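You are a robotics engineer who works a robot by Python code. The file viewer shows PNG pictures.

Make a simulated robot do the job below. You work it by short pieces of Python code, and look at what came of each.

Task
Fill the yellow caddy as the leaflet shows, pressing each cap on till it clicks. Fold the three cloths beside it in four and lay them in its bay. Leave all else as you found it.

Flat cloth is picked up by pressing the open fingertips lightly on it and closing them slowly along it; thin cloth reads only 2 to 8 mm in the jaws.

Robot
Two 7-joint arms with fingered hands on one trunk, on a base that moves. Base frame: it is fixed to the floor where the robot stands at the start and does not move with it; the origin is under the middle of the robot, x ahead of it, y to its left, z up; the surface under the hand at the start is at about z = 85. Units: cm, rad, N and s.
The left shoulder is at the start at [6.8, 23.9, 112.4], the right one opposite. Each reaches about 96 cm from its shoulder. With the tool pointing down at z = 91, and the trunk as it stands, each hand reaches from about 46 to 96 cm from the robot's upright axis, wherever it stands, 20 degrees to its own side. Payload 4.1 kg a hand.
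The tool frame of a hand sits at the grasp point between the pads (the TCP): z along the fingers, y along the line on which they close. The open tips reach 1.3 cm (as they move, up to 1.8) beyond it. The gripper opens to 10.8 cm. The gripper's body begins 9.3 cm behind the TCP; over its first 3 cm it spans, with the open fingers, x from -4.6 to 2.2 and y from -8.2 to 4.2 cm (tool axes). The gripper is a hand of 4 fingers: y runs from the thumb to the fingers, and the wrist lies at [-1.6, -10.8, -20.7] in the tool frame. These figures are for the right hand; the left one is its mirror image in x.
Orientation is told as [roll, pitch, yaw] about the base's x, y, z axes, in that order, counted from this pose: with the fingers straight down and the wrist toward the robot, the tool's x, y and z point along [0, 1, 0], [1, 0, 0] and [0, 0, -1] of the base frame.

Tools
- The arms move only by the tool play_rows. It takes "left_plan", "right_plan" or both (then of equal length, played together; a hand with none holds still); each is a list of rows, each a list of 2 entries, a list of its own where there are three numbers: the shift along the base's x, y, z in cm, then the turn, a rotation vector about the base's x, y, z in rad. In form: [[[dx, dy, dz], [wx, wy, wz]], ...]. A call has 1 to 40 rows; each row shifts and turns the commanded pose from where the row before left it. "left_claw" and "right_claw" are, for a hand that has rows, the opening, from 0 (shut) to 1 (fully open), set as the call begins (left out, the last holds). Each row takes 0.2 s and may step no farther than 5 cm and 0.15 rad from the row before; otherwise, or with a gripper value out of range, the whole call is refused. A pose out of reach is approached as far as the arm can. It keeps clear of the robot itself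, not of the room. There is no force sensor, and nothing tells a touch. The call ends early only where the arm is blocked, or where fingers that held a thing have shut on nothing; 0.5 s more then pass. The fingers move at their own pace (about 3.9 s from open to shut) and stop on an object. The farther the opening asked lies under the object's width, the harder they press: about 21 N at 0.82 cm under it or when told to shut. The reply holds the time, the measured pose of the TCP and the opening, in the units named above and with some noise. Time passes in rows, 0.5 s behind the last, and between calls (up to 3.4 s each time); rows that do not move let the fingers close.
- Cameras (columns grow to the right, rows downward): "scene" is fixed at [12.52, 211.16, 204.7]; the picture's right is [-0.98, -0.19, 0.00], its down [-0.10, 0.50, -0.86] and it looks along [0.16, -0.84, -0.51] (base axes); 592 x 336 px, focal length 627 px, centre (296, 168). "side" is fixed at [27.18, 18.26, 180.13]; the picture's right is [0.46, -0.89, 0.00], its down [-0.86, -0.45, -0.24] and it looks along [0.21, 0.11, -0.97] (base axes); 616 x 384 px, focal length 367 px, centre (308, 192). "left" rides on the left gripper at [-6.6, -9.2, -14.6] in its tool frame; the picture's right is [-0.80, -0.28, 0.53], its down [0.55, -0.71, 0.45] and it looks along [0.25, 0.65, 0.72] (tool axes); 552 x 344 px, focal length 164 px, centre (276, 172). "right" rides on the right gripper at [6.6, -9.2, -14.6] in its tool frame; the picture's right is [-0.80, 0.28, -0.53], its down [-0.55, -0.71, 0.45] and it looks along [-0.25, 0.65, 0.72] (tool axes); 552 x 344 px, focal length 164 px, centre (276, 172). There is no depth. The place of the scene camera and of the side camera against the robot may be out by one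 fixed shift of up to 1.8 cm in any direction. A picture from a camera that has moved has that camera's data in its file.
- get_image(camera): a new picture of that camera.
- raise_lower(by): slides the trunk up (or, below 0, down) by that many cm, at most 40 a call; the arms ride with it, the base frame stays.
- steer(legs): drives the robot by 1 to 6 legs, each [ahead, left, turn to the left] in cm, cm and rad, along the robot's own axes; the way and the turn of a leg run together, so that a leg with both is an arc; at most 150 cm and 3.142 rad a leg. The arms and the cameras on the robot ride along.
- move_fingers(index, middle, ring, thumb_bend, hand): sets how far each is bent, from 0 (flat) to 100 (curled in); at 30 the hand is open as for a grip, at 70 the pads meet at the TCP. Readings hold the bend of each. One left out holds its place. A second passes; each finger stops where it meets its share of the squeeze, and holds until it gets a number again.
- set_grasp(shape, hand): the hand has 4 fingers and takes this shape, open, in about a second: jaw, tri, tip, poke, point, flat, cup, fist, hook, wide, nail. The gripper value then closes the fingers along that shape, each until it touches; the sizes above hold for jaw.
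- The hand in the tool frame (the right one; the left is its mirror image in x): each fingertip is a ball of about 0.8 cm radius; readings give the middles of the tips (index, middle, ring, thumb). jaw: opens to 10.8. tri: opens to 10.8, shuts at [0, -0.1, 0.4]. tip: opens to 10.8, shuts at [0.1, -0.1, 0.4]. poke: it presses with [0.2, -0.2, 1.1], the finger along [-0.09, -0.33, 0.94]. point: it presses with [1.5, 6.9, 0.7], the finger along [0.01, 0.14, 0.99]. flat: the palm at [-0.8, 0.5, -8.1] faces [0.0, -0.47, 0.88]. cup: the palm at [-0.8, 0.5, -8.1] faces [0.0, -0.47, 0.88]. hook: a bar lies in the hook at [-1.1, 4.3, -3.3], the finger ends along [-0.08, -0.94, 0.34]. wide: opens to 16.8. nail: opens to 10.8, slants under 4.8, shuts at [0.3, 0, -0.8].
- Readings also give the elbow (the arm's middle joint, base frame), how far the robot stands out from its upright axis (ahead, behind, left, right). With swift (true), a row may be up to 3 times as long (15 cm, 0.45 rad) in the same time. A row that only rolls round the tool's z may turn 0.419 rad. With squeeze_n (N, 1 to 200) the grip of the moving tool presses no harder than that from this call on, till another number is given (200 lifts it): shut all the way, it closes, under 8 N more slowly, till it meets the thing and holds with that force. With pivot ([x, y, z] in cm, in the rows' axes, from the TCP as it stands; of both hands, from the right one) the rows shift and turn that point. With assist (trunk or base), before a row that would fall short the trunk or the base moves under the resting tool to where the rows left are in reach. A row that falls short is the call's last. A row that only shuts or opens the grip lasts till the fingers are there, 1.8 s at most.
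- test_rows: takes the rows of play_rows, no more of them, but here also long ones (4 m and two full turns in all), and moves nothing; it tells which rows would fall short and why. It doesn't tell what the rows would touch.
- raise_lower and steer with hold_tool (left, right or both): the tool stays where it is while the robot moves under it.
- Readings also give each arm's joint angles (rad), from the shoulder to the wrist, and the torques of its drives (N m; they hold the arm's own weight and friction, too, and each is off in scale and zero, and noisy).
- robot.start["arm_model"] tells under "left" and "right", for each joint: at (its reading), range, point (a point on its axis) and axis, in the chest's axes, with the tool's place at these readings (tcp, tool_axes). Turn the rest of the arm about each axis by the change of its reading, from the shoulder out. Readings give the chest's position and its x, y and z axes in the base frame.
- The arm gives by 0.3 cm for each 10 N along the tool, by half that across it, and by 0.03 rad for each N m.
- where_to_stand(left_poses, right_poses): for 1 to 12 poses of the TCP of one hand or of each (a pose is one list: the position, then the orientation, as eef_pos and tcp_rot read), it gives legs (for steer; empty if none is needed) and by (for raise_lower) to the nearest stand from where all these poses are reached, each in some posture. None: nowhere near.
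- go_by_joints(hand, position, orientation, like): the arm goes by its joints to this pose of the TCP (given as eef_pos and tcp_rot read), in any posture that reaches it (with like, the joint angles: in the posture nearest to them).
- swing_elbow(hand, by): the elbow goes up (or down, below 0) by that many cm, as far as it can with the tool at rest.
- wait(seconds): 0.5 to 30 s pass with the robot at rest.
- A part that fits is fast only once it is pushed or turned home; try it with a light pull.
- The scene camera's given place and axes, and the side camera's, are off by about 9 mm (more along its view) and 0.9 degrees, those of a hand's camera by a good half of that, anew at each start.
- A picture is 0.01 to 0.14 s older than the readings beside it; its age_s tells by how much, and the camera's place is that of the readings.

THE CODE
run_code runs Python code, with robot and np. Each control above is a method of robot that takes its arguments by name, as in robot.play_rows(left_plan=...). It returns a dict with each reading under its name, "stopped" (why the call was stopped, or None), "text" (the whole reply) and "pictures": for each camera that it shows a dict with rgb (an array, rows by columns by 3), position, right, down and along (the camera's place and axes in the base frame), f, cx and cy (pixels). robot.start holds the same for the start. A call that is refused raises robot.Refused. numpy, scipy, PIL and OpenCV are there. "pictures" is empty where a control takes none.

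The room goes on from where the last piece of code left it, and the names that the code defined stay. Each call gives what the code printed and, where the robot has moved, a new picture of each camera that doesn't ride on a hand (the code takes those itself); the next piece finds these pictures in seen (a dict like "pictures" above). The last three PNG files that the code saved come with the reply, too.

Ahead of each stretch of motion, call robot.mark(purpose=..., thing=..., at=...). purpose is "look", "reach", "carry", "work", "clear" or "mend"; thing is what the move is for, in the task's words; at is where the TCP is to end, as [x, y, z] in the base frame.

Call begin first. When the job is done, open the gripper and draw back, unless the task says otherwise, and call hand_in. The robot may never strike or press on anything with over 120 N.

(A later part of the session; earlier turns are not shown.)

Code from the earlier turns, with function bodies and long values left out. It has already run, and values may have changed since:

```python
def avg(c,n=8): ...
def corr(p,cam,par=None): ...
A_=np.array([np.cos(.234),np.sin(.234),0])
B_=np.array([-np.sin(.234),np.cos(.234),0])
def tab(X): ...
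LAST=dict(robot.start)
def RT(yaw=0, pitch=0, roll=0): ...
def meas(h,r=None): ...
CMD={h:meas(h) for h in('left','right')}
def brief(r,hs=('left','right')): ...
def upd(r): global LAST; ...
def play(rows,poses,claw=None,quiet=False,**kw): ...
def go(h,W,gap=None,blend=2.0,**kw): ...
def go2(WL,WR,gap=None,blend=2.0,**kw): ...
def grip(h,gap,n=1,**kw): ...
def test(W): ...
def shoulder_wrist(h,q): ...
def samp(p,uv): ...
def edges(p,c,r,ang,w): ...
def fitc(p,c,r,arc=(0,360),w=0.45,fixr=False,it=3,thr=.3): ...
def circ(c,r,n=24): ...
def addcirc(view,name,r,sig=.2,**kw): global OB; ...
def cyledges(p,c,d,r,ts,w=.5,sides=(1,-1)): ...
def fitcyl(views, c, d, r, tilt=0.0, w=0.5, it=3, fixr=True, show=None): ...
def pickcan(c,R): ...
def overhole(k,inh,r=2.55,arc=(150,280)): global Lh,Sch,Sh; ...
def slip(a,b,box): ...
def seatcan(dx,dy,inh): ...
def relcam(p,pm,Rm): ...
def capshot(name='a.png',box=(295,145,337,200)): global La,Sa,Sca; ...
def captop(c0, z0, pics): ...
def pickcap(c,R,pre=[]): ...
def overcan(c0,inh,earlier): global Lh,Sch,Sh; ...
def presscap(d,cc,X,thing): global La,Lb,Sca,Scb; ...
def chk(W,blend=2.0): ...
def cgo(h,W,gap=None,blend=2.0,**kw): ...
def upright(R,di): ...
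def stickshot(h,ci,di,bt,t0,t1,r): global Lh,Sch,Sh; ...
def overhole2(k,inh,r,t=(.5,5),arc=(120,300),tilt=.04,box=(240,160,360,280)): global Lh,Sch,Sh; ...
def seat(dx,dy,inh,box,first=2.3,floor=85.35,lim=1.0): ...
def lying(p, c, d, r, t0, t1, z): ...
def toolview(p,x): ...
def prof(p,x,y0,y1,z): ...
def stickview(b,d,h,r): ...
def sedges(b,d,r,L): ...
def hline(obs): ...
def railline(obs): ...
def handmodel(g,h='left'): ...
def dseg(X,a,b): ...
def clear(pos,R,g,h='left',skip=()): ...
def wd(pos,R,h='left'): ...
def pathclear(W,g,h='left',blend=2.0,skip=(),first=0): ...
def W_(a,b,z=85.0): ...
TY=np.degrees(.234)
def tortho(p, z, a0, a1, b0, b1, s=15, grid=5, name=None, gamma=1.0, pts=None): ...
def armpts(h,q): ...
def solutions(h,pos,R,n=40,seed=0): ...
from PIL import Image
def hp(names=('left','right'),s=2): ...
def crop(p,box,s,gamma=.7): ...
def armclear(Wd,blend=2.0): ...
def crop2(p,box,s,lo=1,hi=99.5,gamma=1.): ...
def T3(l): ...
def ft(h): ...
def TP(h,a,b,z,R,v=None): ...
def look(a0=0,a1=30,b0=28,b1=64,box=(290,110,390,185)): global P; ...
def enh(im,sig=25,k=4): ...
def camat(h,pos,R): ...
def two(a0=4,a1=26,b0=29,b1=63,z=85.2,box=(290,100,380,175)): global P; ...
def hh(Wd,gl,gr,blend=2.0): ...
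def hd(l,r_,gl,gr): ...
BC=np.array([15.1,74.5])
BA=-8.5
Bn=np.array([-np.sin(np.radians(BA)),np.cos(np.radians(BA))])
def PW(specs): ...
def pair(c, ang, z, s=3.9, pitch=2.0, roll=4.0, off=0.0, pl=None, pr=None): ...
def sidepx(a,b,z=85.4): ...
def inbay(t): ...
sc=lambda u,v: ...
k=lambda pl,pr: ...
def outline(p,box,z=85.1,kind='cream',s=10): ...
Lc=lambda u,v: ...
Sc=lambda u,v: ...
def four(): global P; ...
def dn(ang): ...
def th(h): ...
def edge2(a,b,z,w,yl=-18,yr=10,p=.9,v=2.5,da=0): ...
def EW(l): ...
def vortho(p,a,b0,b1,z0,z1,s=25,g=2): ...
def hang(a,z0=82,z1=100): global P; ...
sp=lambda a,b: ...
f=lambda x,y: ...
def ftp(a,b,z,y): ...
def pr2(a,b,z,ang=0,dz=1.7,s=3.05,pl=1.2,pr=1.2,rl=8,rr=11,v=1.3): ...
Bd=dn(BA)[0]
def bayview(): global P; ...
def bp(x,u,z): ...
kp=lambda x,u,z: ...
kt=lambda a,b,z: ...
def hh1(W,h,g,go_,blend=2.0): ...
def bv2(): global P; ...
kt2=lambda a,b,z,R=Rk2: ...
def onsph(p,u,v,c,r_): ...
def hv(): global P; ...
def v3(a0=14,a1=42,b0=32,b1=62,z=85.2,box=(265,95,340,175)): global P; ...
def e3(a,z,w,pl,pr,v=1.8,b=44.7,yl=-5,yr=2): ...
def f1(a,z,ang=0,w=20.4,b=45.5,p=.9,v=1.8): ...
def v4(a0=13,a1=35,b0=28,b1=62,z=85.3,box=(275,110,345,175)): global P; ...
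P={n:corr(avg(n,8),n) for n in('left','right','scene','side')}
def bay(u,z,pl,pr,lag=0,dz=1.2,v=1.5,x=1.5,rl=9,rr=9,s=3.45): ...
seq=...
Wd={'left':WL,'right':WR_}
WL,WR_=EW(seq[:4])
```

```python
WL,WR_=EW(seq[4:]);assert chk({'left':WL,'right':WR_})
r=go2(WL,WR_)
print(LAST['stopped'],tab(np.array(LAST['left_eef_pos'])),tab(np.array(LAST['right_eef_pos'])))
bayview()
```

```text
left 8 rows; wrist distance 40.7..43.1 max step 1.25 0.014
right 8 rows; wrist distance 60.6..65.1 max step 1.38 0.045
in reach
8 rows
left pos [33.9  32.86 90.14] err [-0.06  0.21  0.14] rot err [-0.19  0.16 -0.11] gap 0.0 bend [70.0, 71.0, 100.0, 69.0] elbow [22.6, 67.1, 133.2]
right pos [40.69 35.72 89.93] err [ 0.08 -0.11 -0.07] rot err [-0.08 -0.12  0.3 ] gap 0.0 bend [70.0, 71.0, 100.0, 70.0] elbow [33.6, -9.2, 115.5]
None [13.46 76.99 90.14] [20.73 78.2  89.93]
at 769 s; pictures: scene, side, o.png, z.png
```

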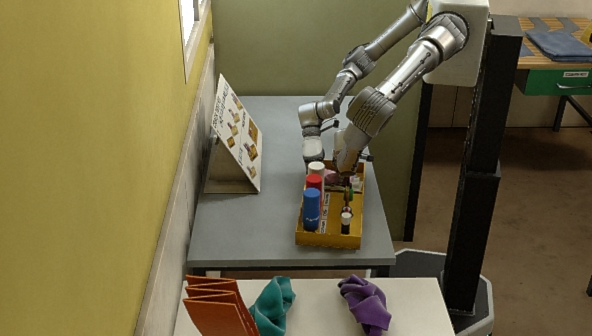

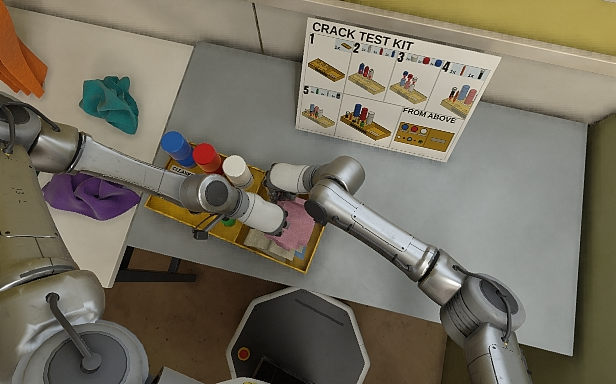

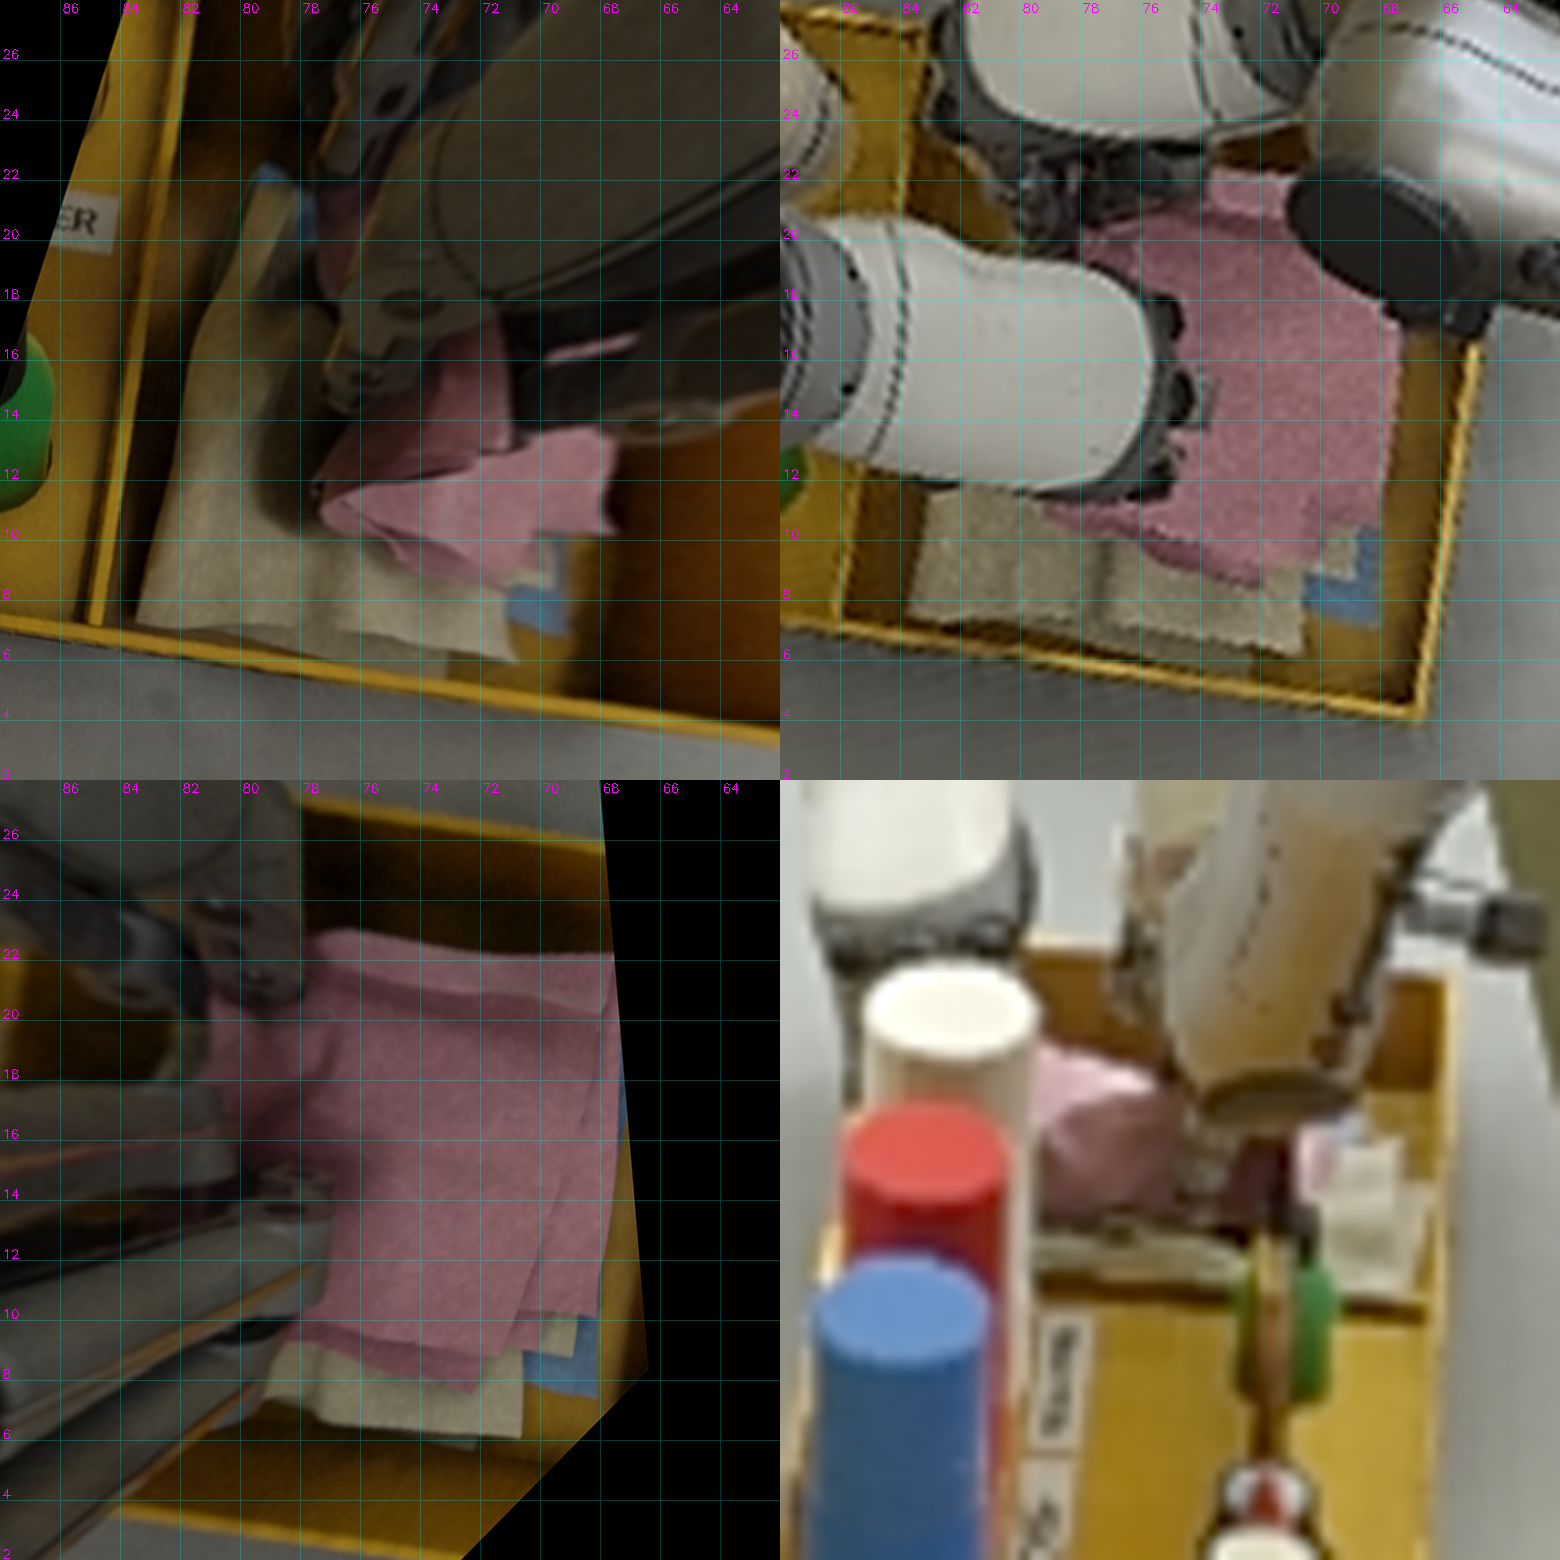

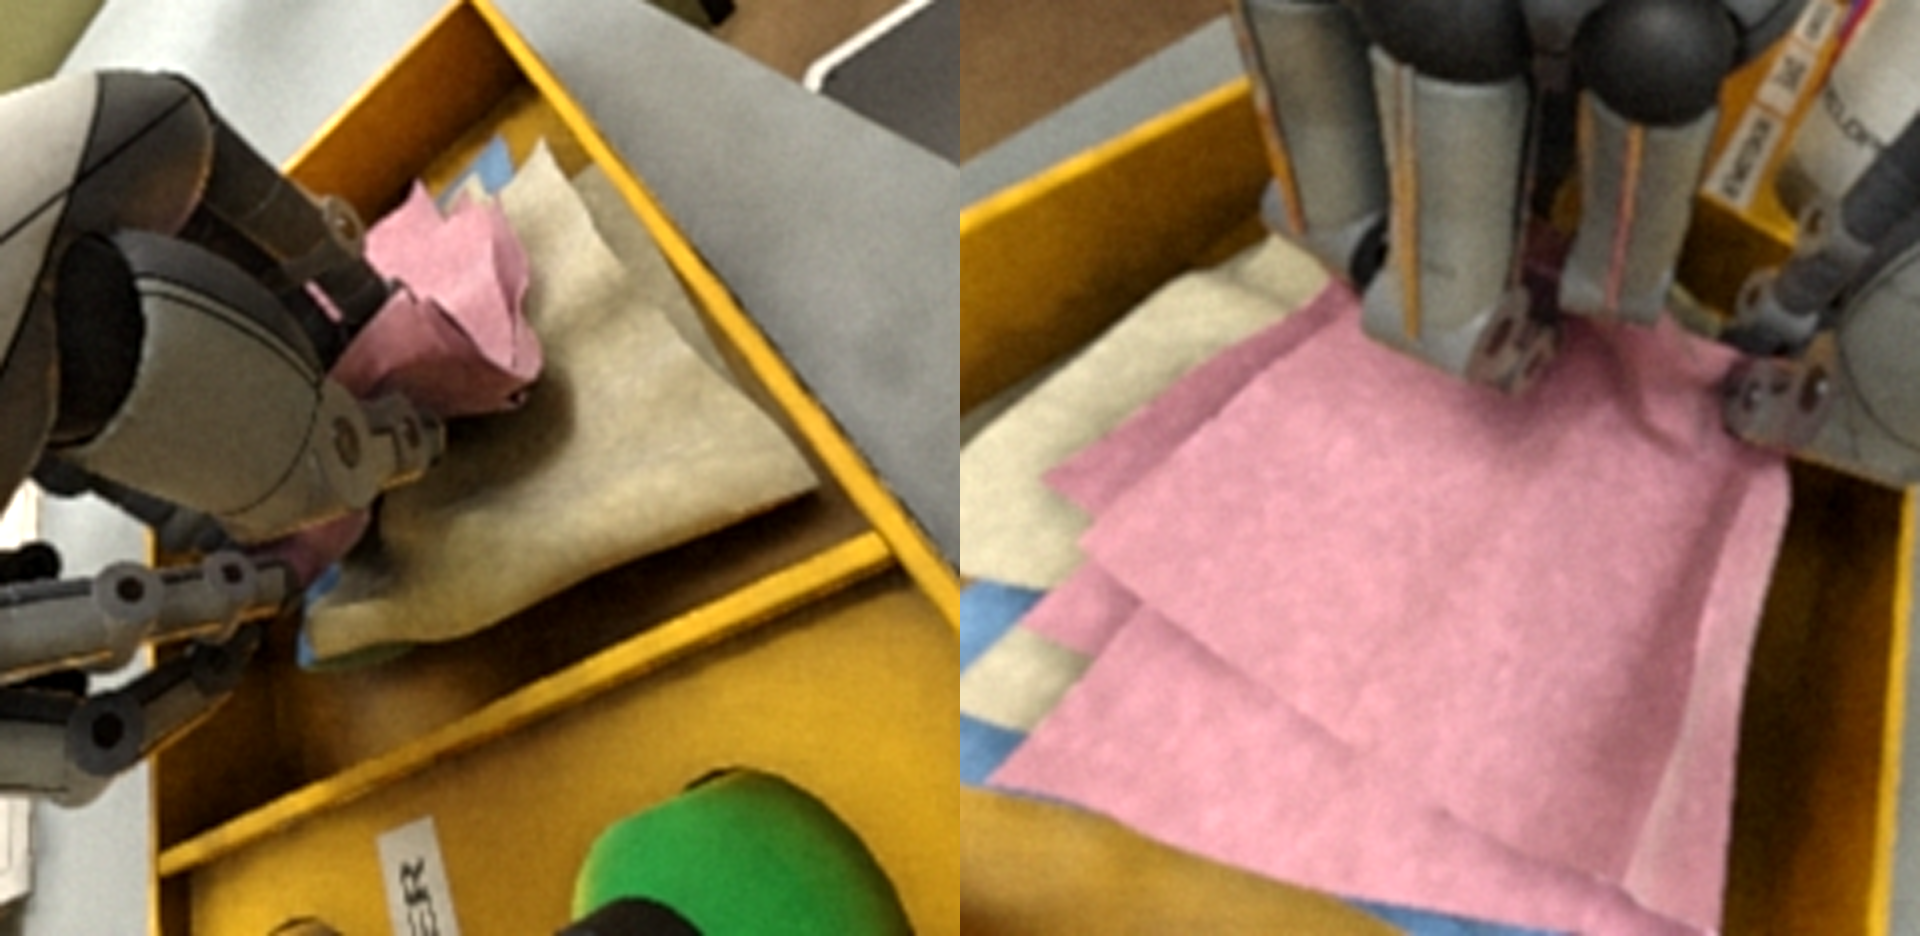

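```python
seq2=[bay(4.6,91.5,2,10,1.6,0),bay(4.6,94,2,8,1.6,0,s=3.7),bay(3,98,2,4,1.2,0,s=4.2)]
WL,WR_=EW(seq2);Wd={'left':WL,'right':WR_}
print(chk(Wd));hh(Wd,2.2,2.2);pathclear(WL,2.2,'left');pathclear(WR_,2.2,'right');armclear(Wd)
print(clear(*CMD['right'],2.2,'right',()),clear(*CMD['left'],2.2,'left',()))
Image.fromarray(np.hstack([tortho(P['right'],87.6,4,26,62,84,40,1),tortho(P['side'],87.6,4,26,62,84,40,1)])).save('o.png')
```

```text
left 8 rows; wrist distance 36.8..43.1 max step 1.39 0.000
right 8 rows; wrist distance 61.7..65.1 max step 1.41 0.023
in reach
True
hand to hand (2.9, 0)
least clearance ((np.float64(4.09), 'rim'), 0)
least clearance ((np.float64(1.44), 'hDev'), 3)
left arm clearance (np.float64(5.2), 'hDev', 0) ik err 0.00 end q [ 1.09  1.34 -2.14  2.16 -0.81 -0.09  1.42] elbow [ 13. 112. 141.]
right arm clearance (np.float64(12.0), 'rimlevel', 0) ik err 0.00 end q [ 0.95  0.09 -1.26  1.54  1.18 -0.93 -0.16] elbow [  7.  35. 119.]
(np.float64(1.58), 'rim') (np.float64(4.09), 'rim')
at 769 s; pictures: scene, side, o.png
```

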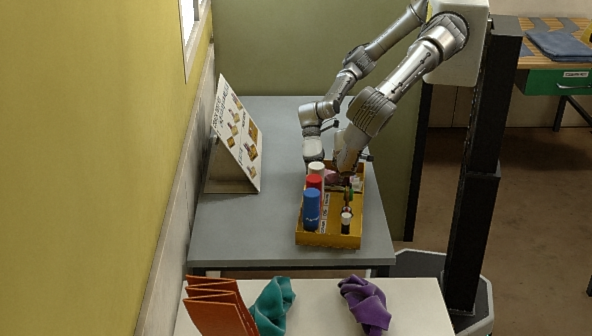

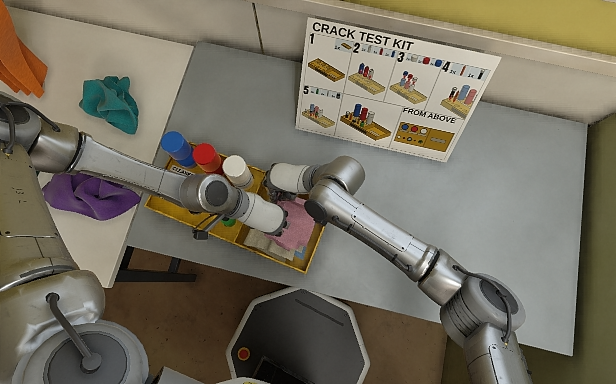

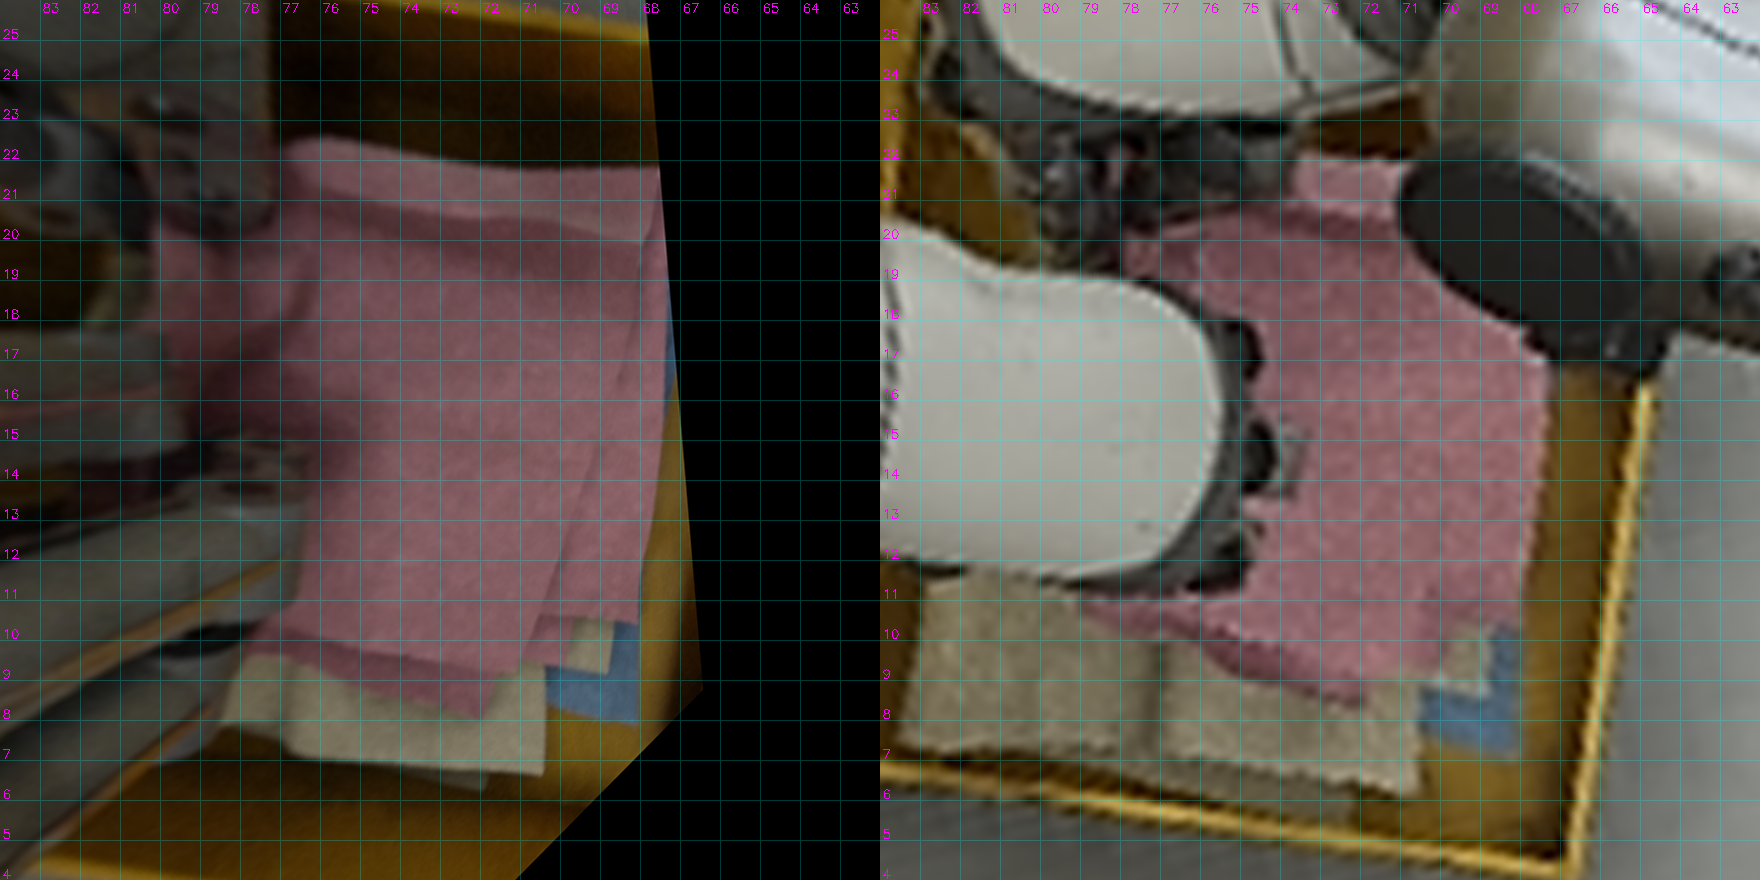

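```python
seq2=[bay(4.2,91.5,2,10,1.4,0),bay(3.8,94,2,11,1.0,0,s=3.6),bay(2,98,2,9,0.5,0,s=4.0)]
WL,WR_=EW(seq2);Wd={'left':WL,'right':WR_}
assert chk(Wd);hh(Wd,2.2,2.2);pathclear(WL,2.2,'left');assert pathclear(WR_,2.2,'right')>1.3
robot.mark(purpose='clear',thing='pink cloth',at=[float(x) for x in (seq2[-1][0][0]+seq2[-1][1][0])/2])
grip(['left','right'],2.2,2)
r=go2(WL,WR_)
bayview()
```

```text
left 8 rows; wrist distance 36.9..43.1 max step 1.39 0.000
right 8 rows; wrist distance 60.6..65.1 max step 1.41 0.011
in reach
hand to hand (2.8, 1)
least clearance ((np.float64(4.09), 'rim'), 0)
least clearance ((np.float64(1.58), 'rim'), 0)
2 rows
left pos [33.89 32.84 90.14] err [-0.07  0.19  0.14] rot err [-0.19  0.16 -0.11] gap 2.26 bend [62.0, 62.0, 95.0, 62.0] elbow [22.6, 67.0, 133.2]
right pos [40.7  35.7  89.91] err [ 0.09 -0.13 -0.09] rot err [-0.08 -0.12  0.3 ] gap 2.18 bend [61.0, 62.0, 95.0, 62.0] elbow [33.5, -9.2, 115.5]
8 rows
left pos [33.5  31.77 98.1 ] err [0.   0.17 0.1 ] rot err [-0.19  0.16 -0.11] gap 2.26 bend [62.0, 62.0, 95.0, 62.0] elbow [25.2, 66.9, 141.2]
right pos [41.43 33.69 97.92] err [ 0.09 -0.09 -0.08] rot err [-0.14  0.21  0.01] gap 2.18 bend [61.0, 62.0, 95.0, 62.0] elbow [36.2, -12.4, 118.0]
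at 772 s; pictures: scene, side, o.png, z.png
```

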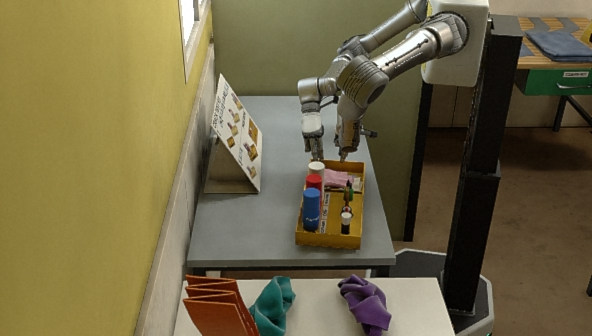

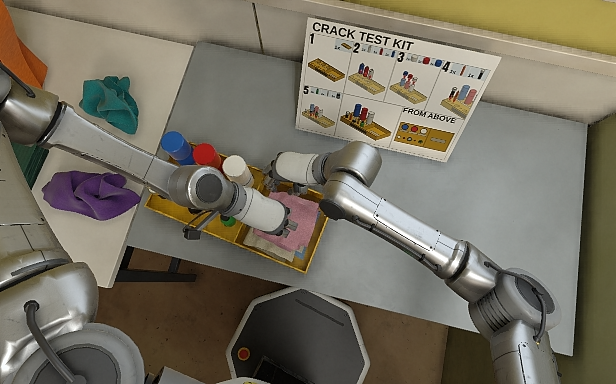

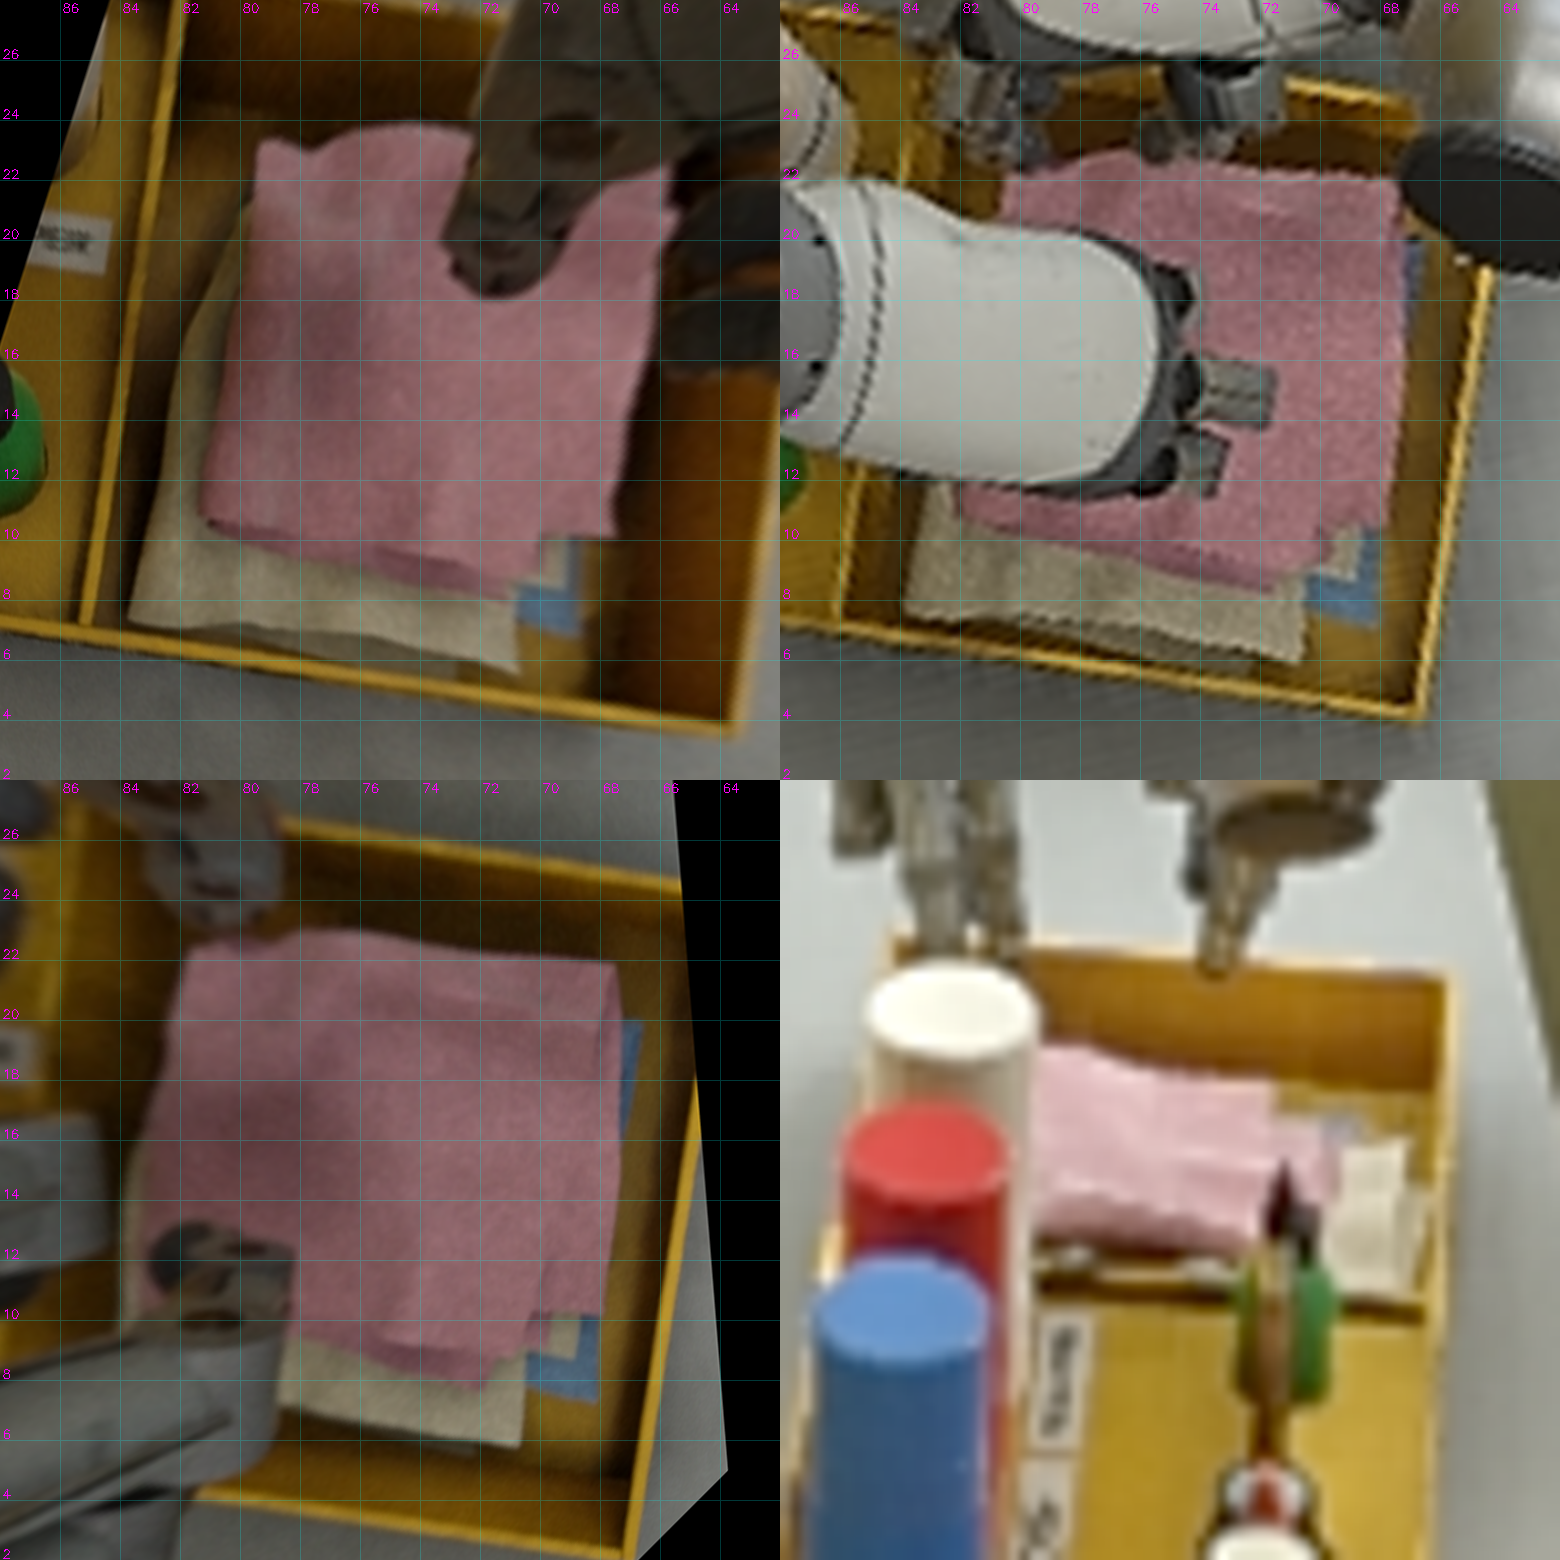

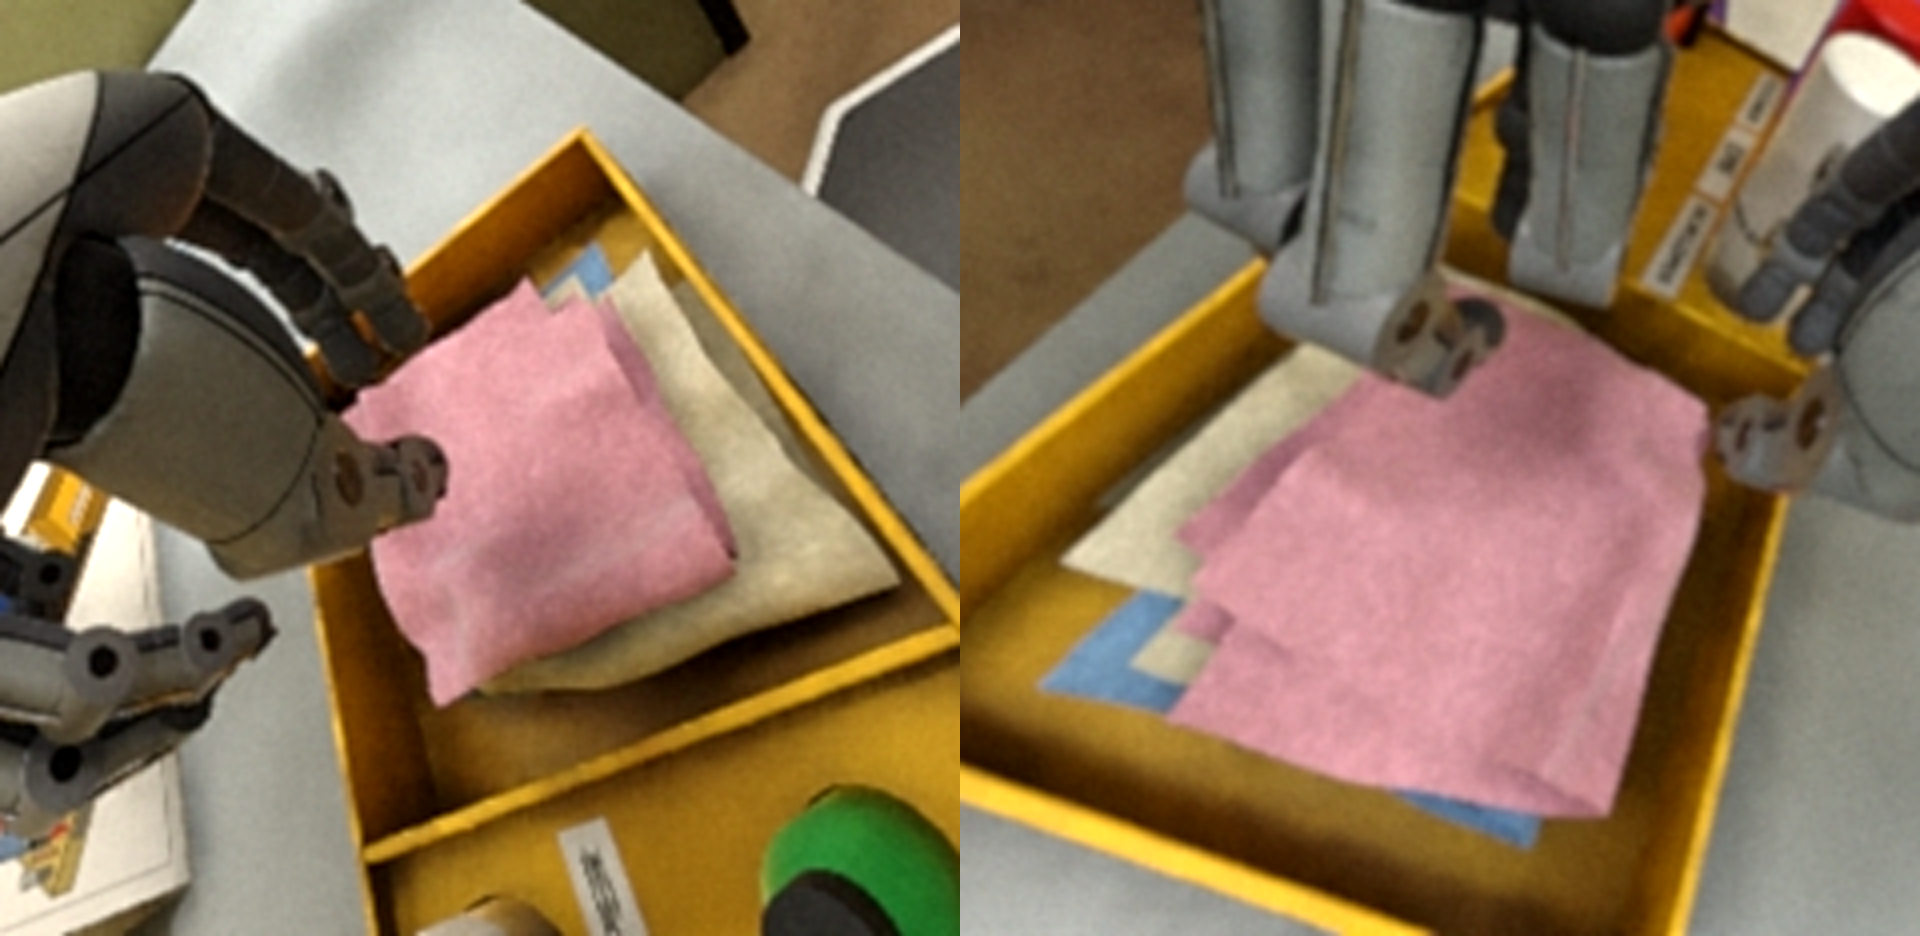

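```python
Image.fromarray(np.hstack([tortho(P['left'],87.4,4,26,62,84,40,1),tortho(P['right'],87.4,4,26,62,84,40,1)])).save('o.png')
def L_(a,b,z,yaw,p=1,r=4,v=2.8): return (W_(a,b,z),RT(TY+yaw,p,r),v)
WL=[L_(12,73,100.5,-95,2,8),L_(11,66,102.5,-85,2,4),L_(11,59,103.5,-70,1,0)]
WR_=[L_(24,70,101,75,4,6),L_(26,56,103.5,45,1,2),L_(22,40,106,10,1,0)]
Wd={'left':WL,'right':WR_}
print(chk(Wd));hh(Wd,6,6);hh(Wd,10.8,10.8);pathclear(WL,10.8,'left');pathclear(WR_,10.8,'right',first=2);pathclear(WR_,4,'right');armclear(Wd)
```

```text
left 16 rows; wrist distance 32.4..36.9 max step 1.42 0.045
right 16 rows; wrist distance 40.4..60.6 max step 2.75 0.102
in reach
True
hand to hand (3.8, 0)
hand to hand (3.8, 0)
least clearance ((np.float64(4.68), 'hBot'), 0)
least clearance ((np.float64(2.91), 'hDev'), 2)
least clearance ((np.float64(3.72), 'hDev'), 0)
left arm clearance (np.float64(12.4), 'hDev', 0) ik err 0.00 end q [ 1.42  0.84 -2.26  2.4  -0.15 -0.83  1.71] elbow [ 24.  94. 142.]
right arm clearance (np.float64(7.8), 'partition', 16) ik err 0.00 end q [ 0.5   0.69 -0.89  2.26  0.36 -1.43  0.85] elbow [-11.  13. 116.]
at 772 s; pictures: scene, side, o.png
```

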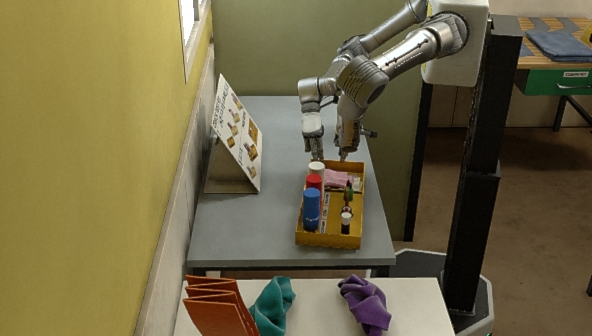

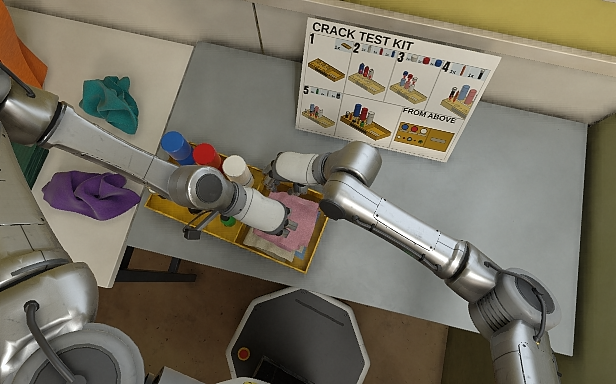

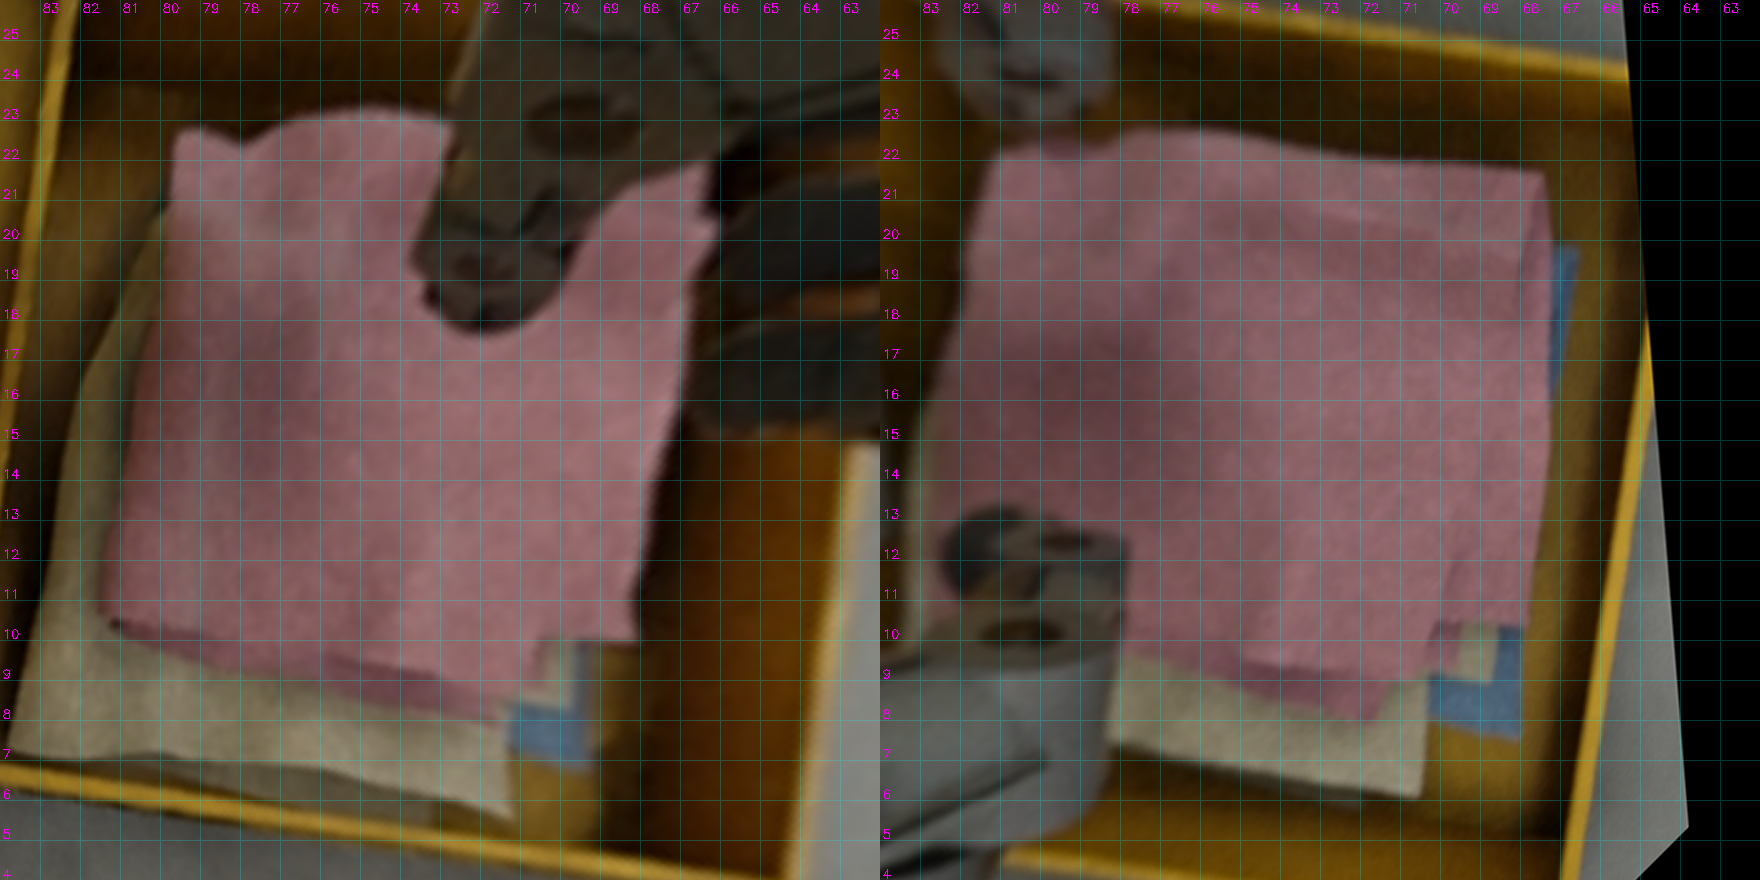

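```python
WL=[L_(13,72,100,-95,2,8),L_(13,64,101.5,-85,2,4),L_(13,56,102.5,-72,1,0)]
WR_=[L_(24,69,101,75,4,6),L_(26,55,103.5,45,1,2),L_(23,38,106,10,1,0)]
Wd={'left':WL,'right':WR_}
assert chk(Wd);hh(Wd,10.8,10.8);pathclear(WL,10.8,'left');pathclear(WR_,10.8,'right',first=2);armclear(Wd)
robot.mark(purpose='clear',thing='yellow caddy',at=[float(x) for x in WL[-1][0]])
r=go2(WL,WR_,gap=10.8)
P={n:corr(avg(n,6),n) for n in('left','side','scene')}
Image.fromarray(crop(P['scene'],(280,145,385,260),9)).save('s.png')
Image.fromarray(crop(P['side'],(135,120,345,285),6)).save('o.png')
Image.fromarray(crop2(P['left'],(0,0,552,344),3,2,99.5)).save('z.png')
```

```text
left 17 rows; wrist distance 34.9..36.9 max step 1.52 0.036
right 17 rows; wrist distance 41.5..60.6 max step 2.68 0.099
in reach
hand to hand (3.8, 0)
least clearance ((np.float64(4.68), 'hBot'), 0)
least clearance ((np.float64(2.97), 'hDev'), 2)
left arm clearance (np.float64(12.4), 'hDev', 0) ik err 0.00 end q [ 1.45  0.77 -2.23  2.3  -0.11 -0.74  1.72] elbow [ 25.  91. 142.]
right arm clearance (np.float64(6.6), 'partition', 17) ik err 0.00 end q [ 0.51  0.73 -0.86  2.23  0.41 -1.38  0.83] elbow [-11.  12. 117.]
17 rows
left pos [ 38.2   12.51 102.61] err [-0.12  0.17  0.11] rot err [ 0.07  0.04 -0.14] gap 10.54 bend [30.0, 30.0, 95.0, 31.0] elbow [42.1, 48.4, 143.5]
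right pos [ 52.28  -2.94 105.96] err [ 0.06 -0.09 -0.04] rot err [-0.14  0.03  0.08] gap 10.43 bend [32.0, 30.0, 95.0, 33.0] elbow [25.3, -36.9, 117.7]
at 776 s; pictures: scene, side, s.png, o.png, z.png
```

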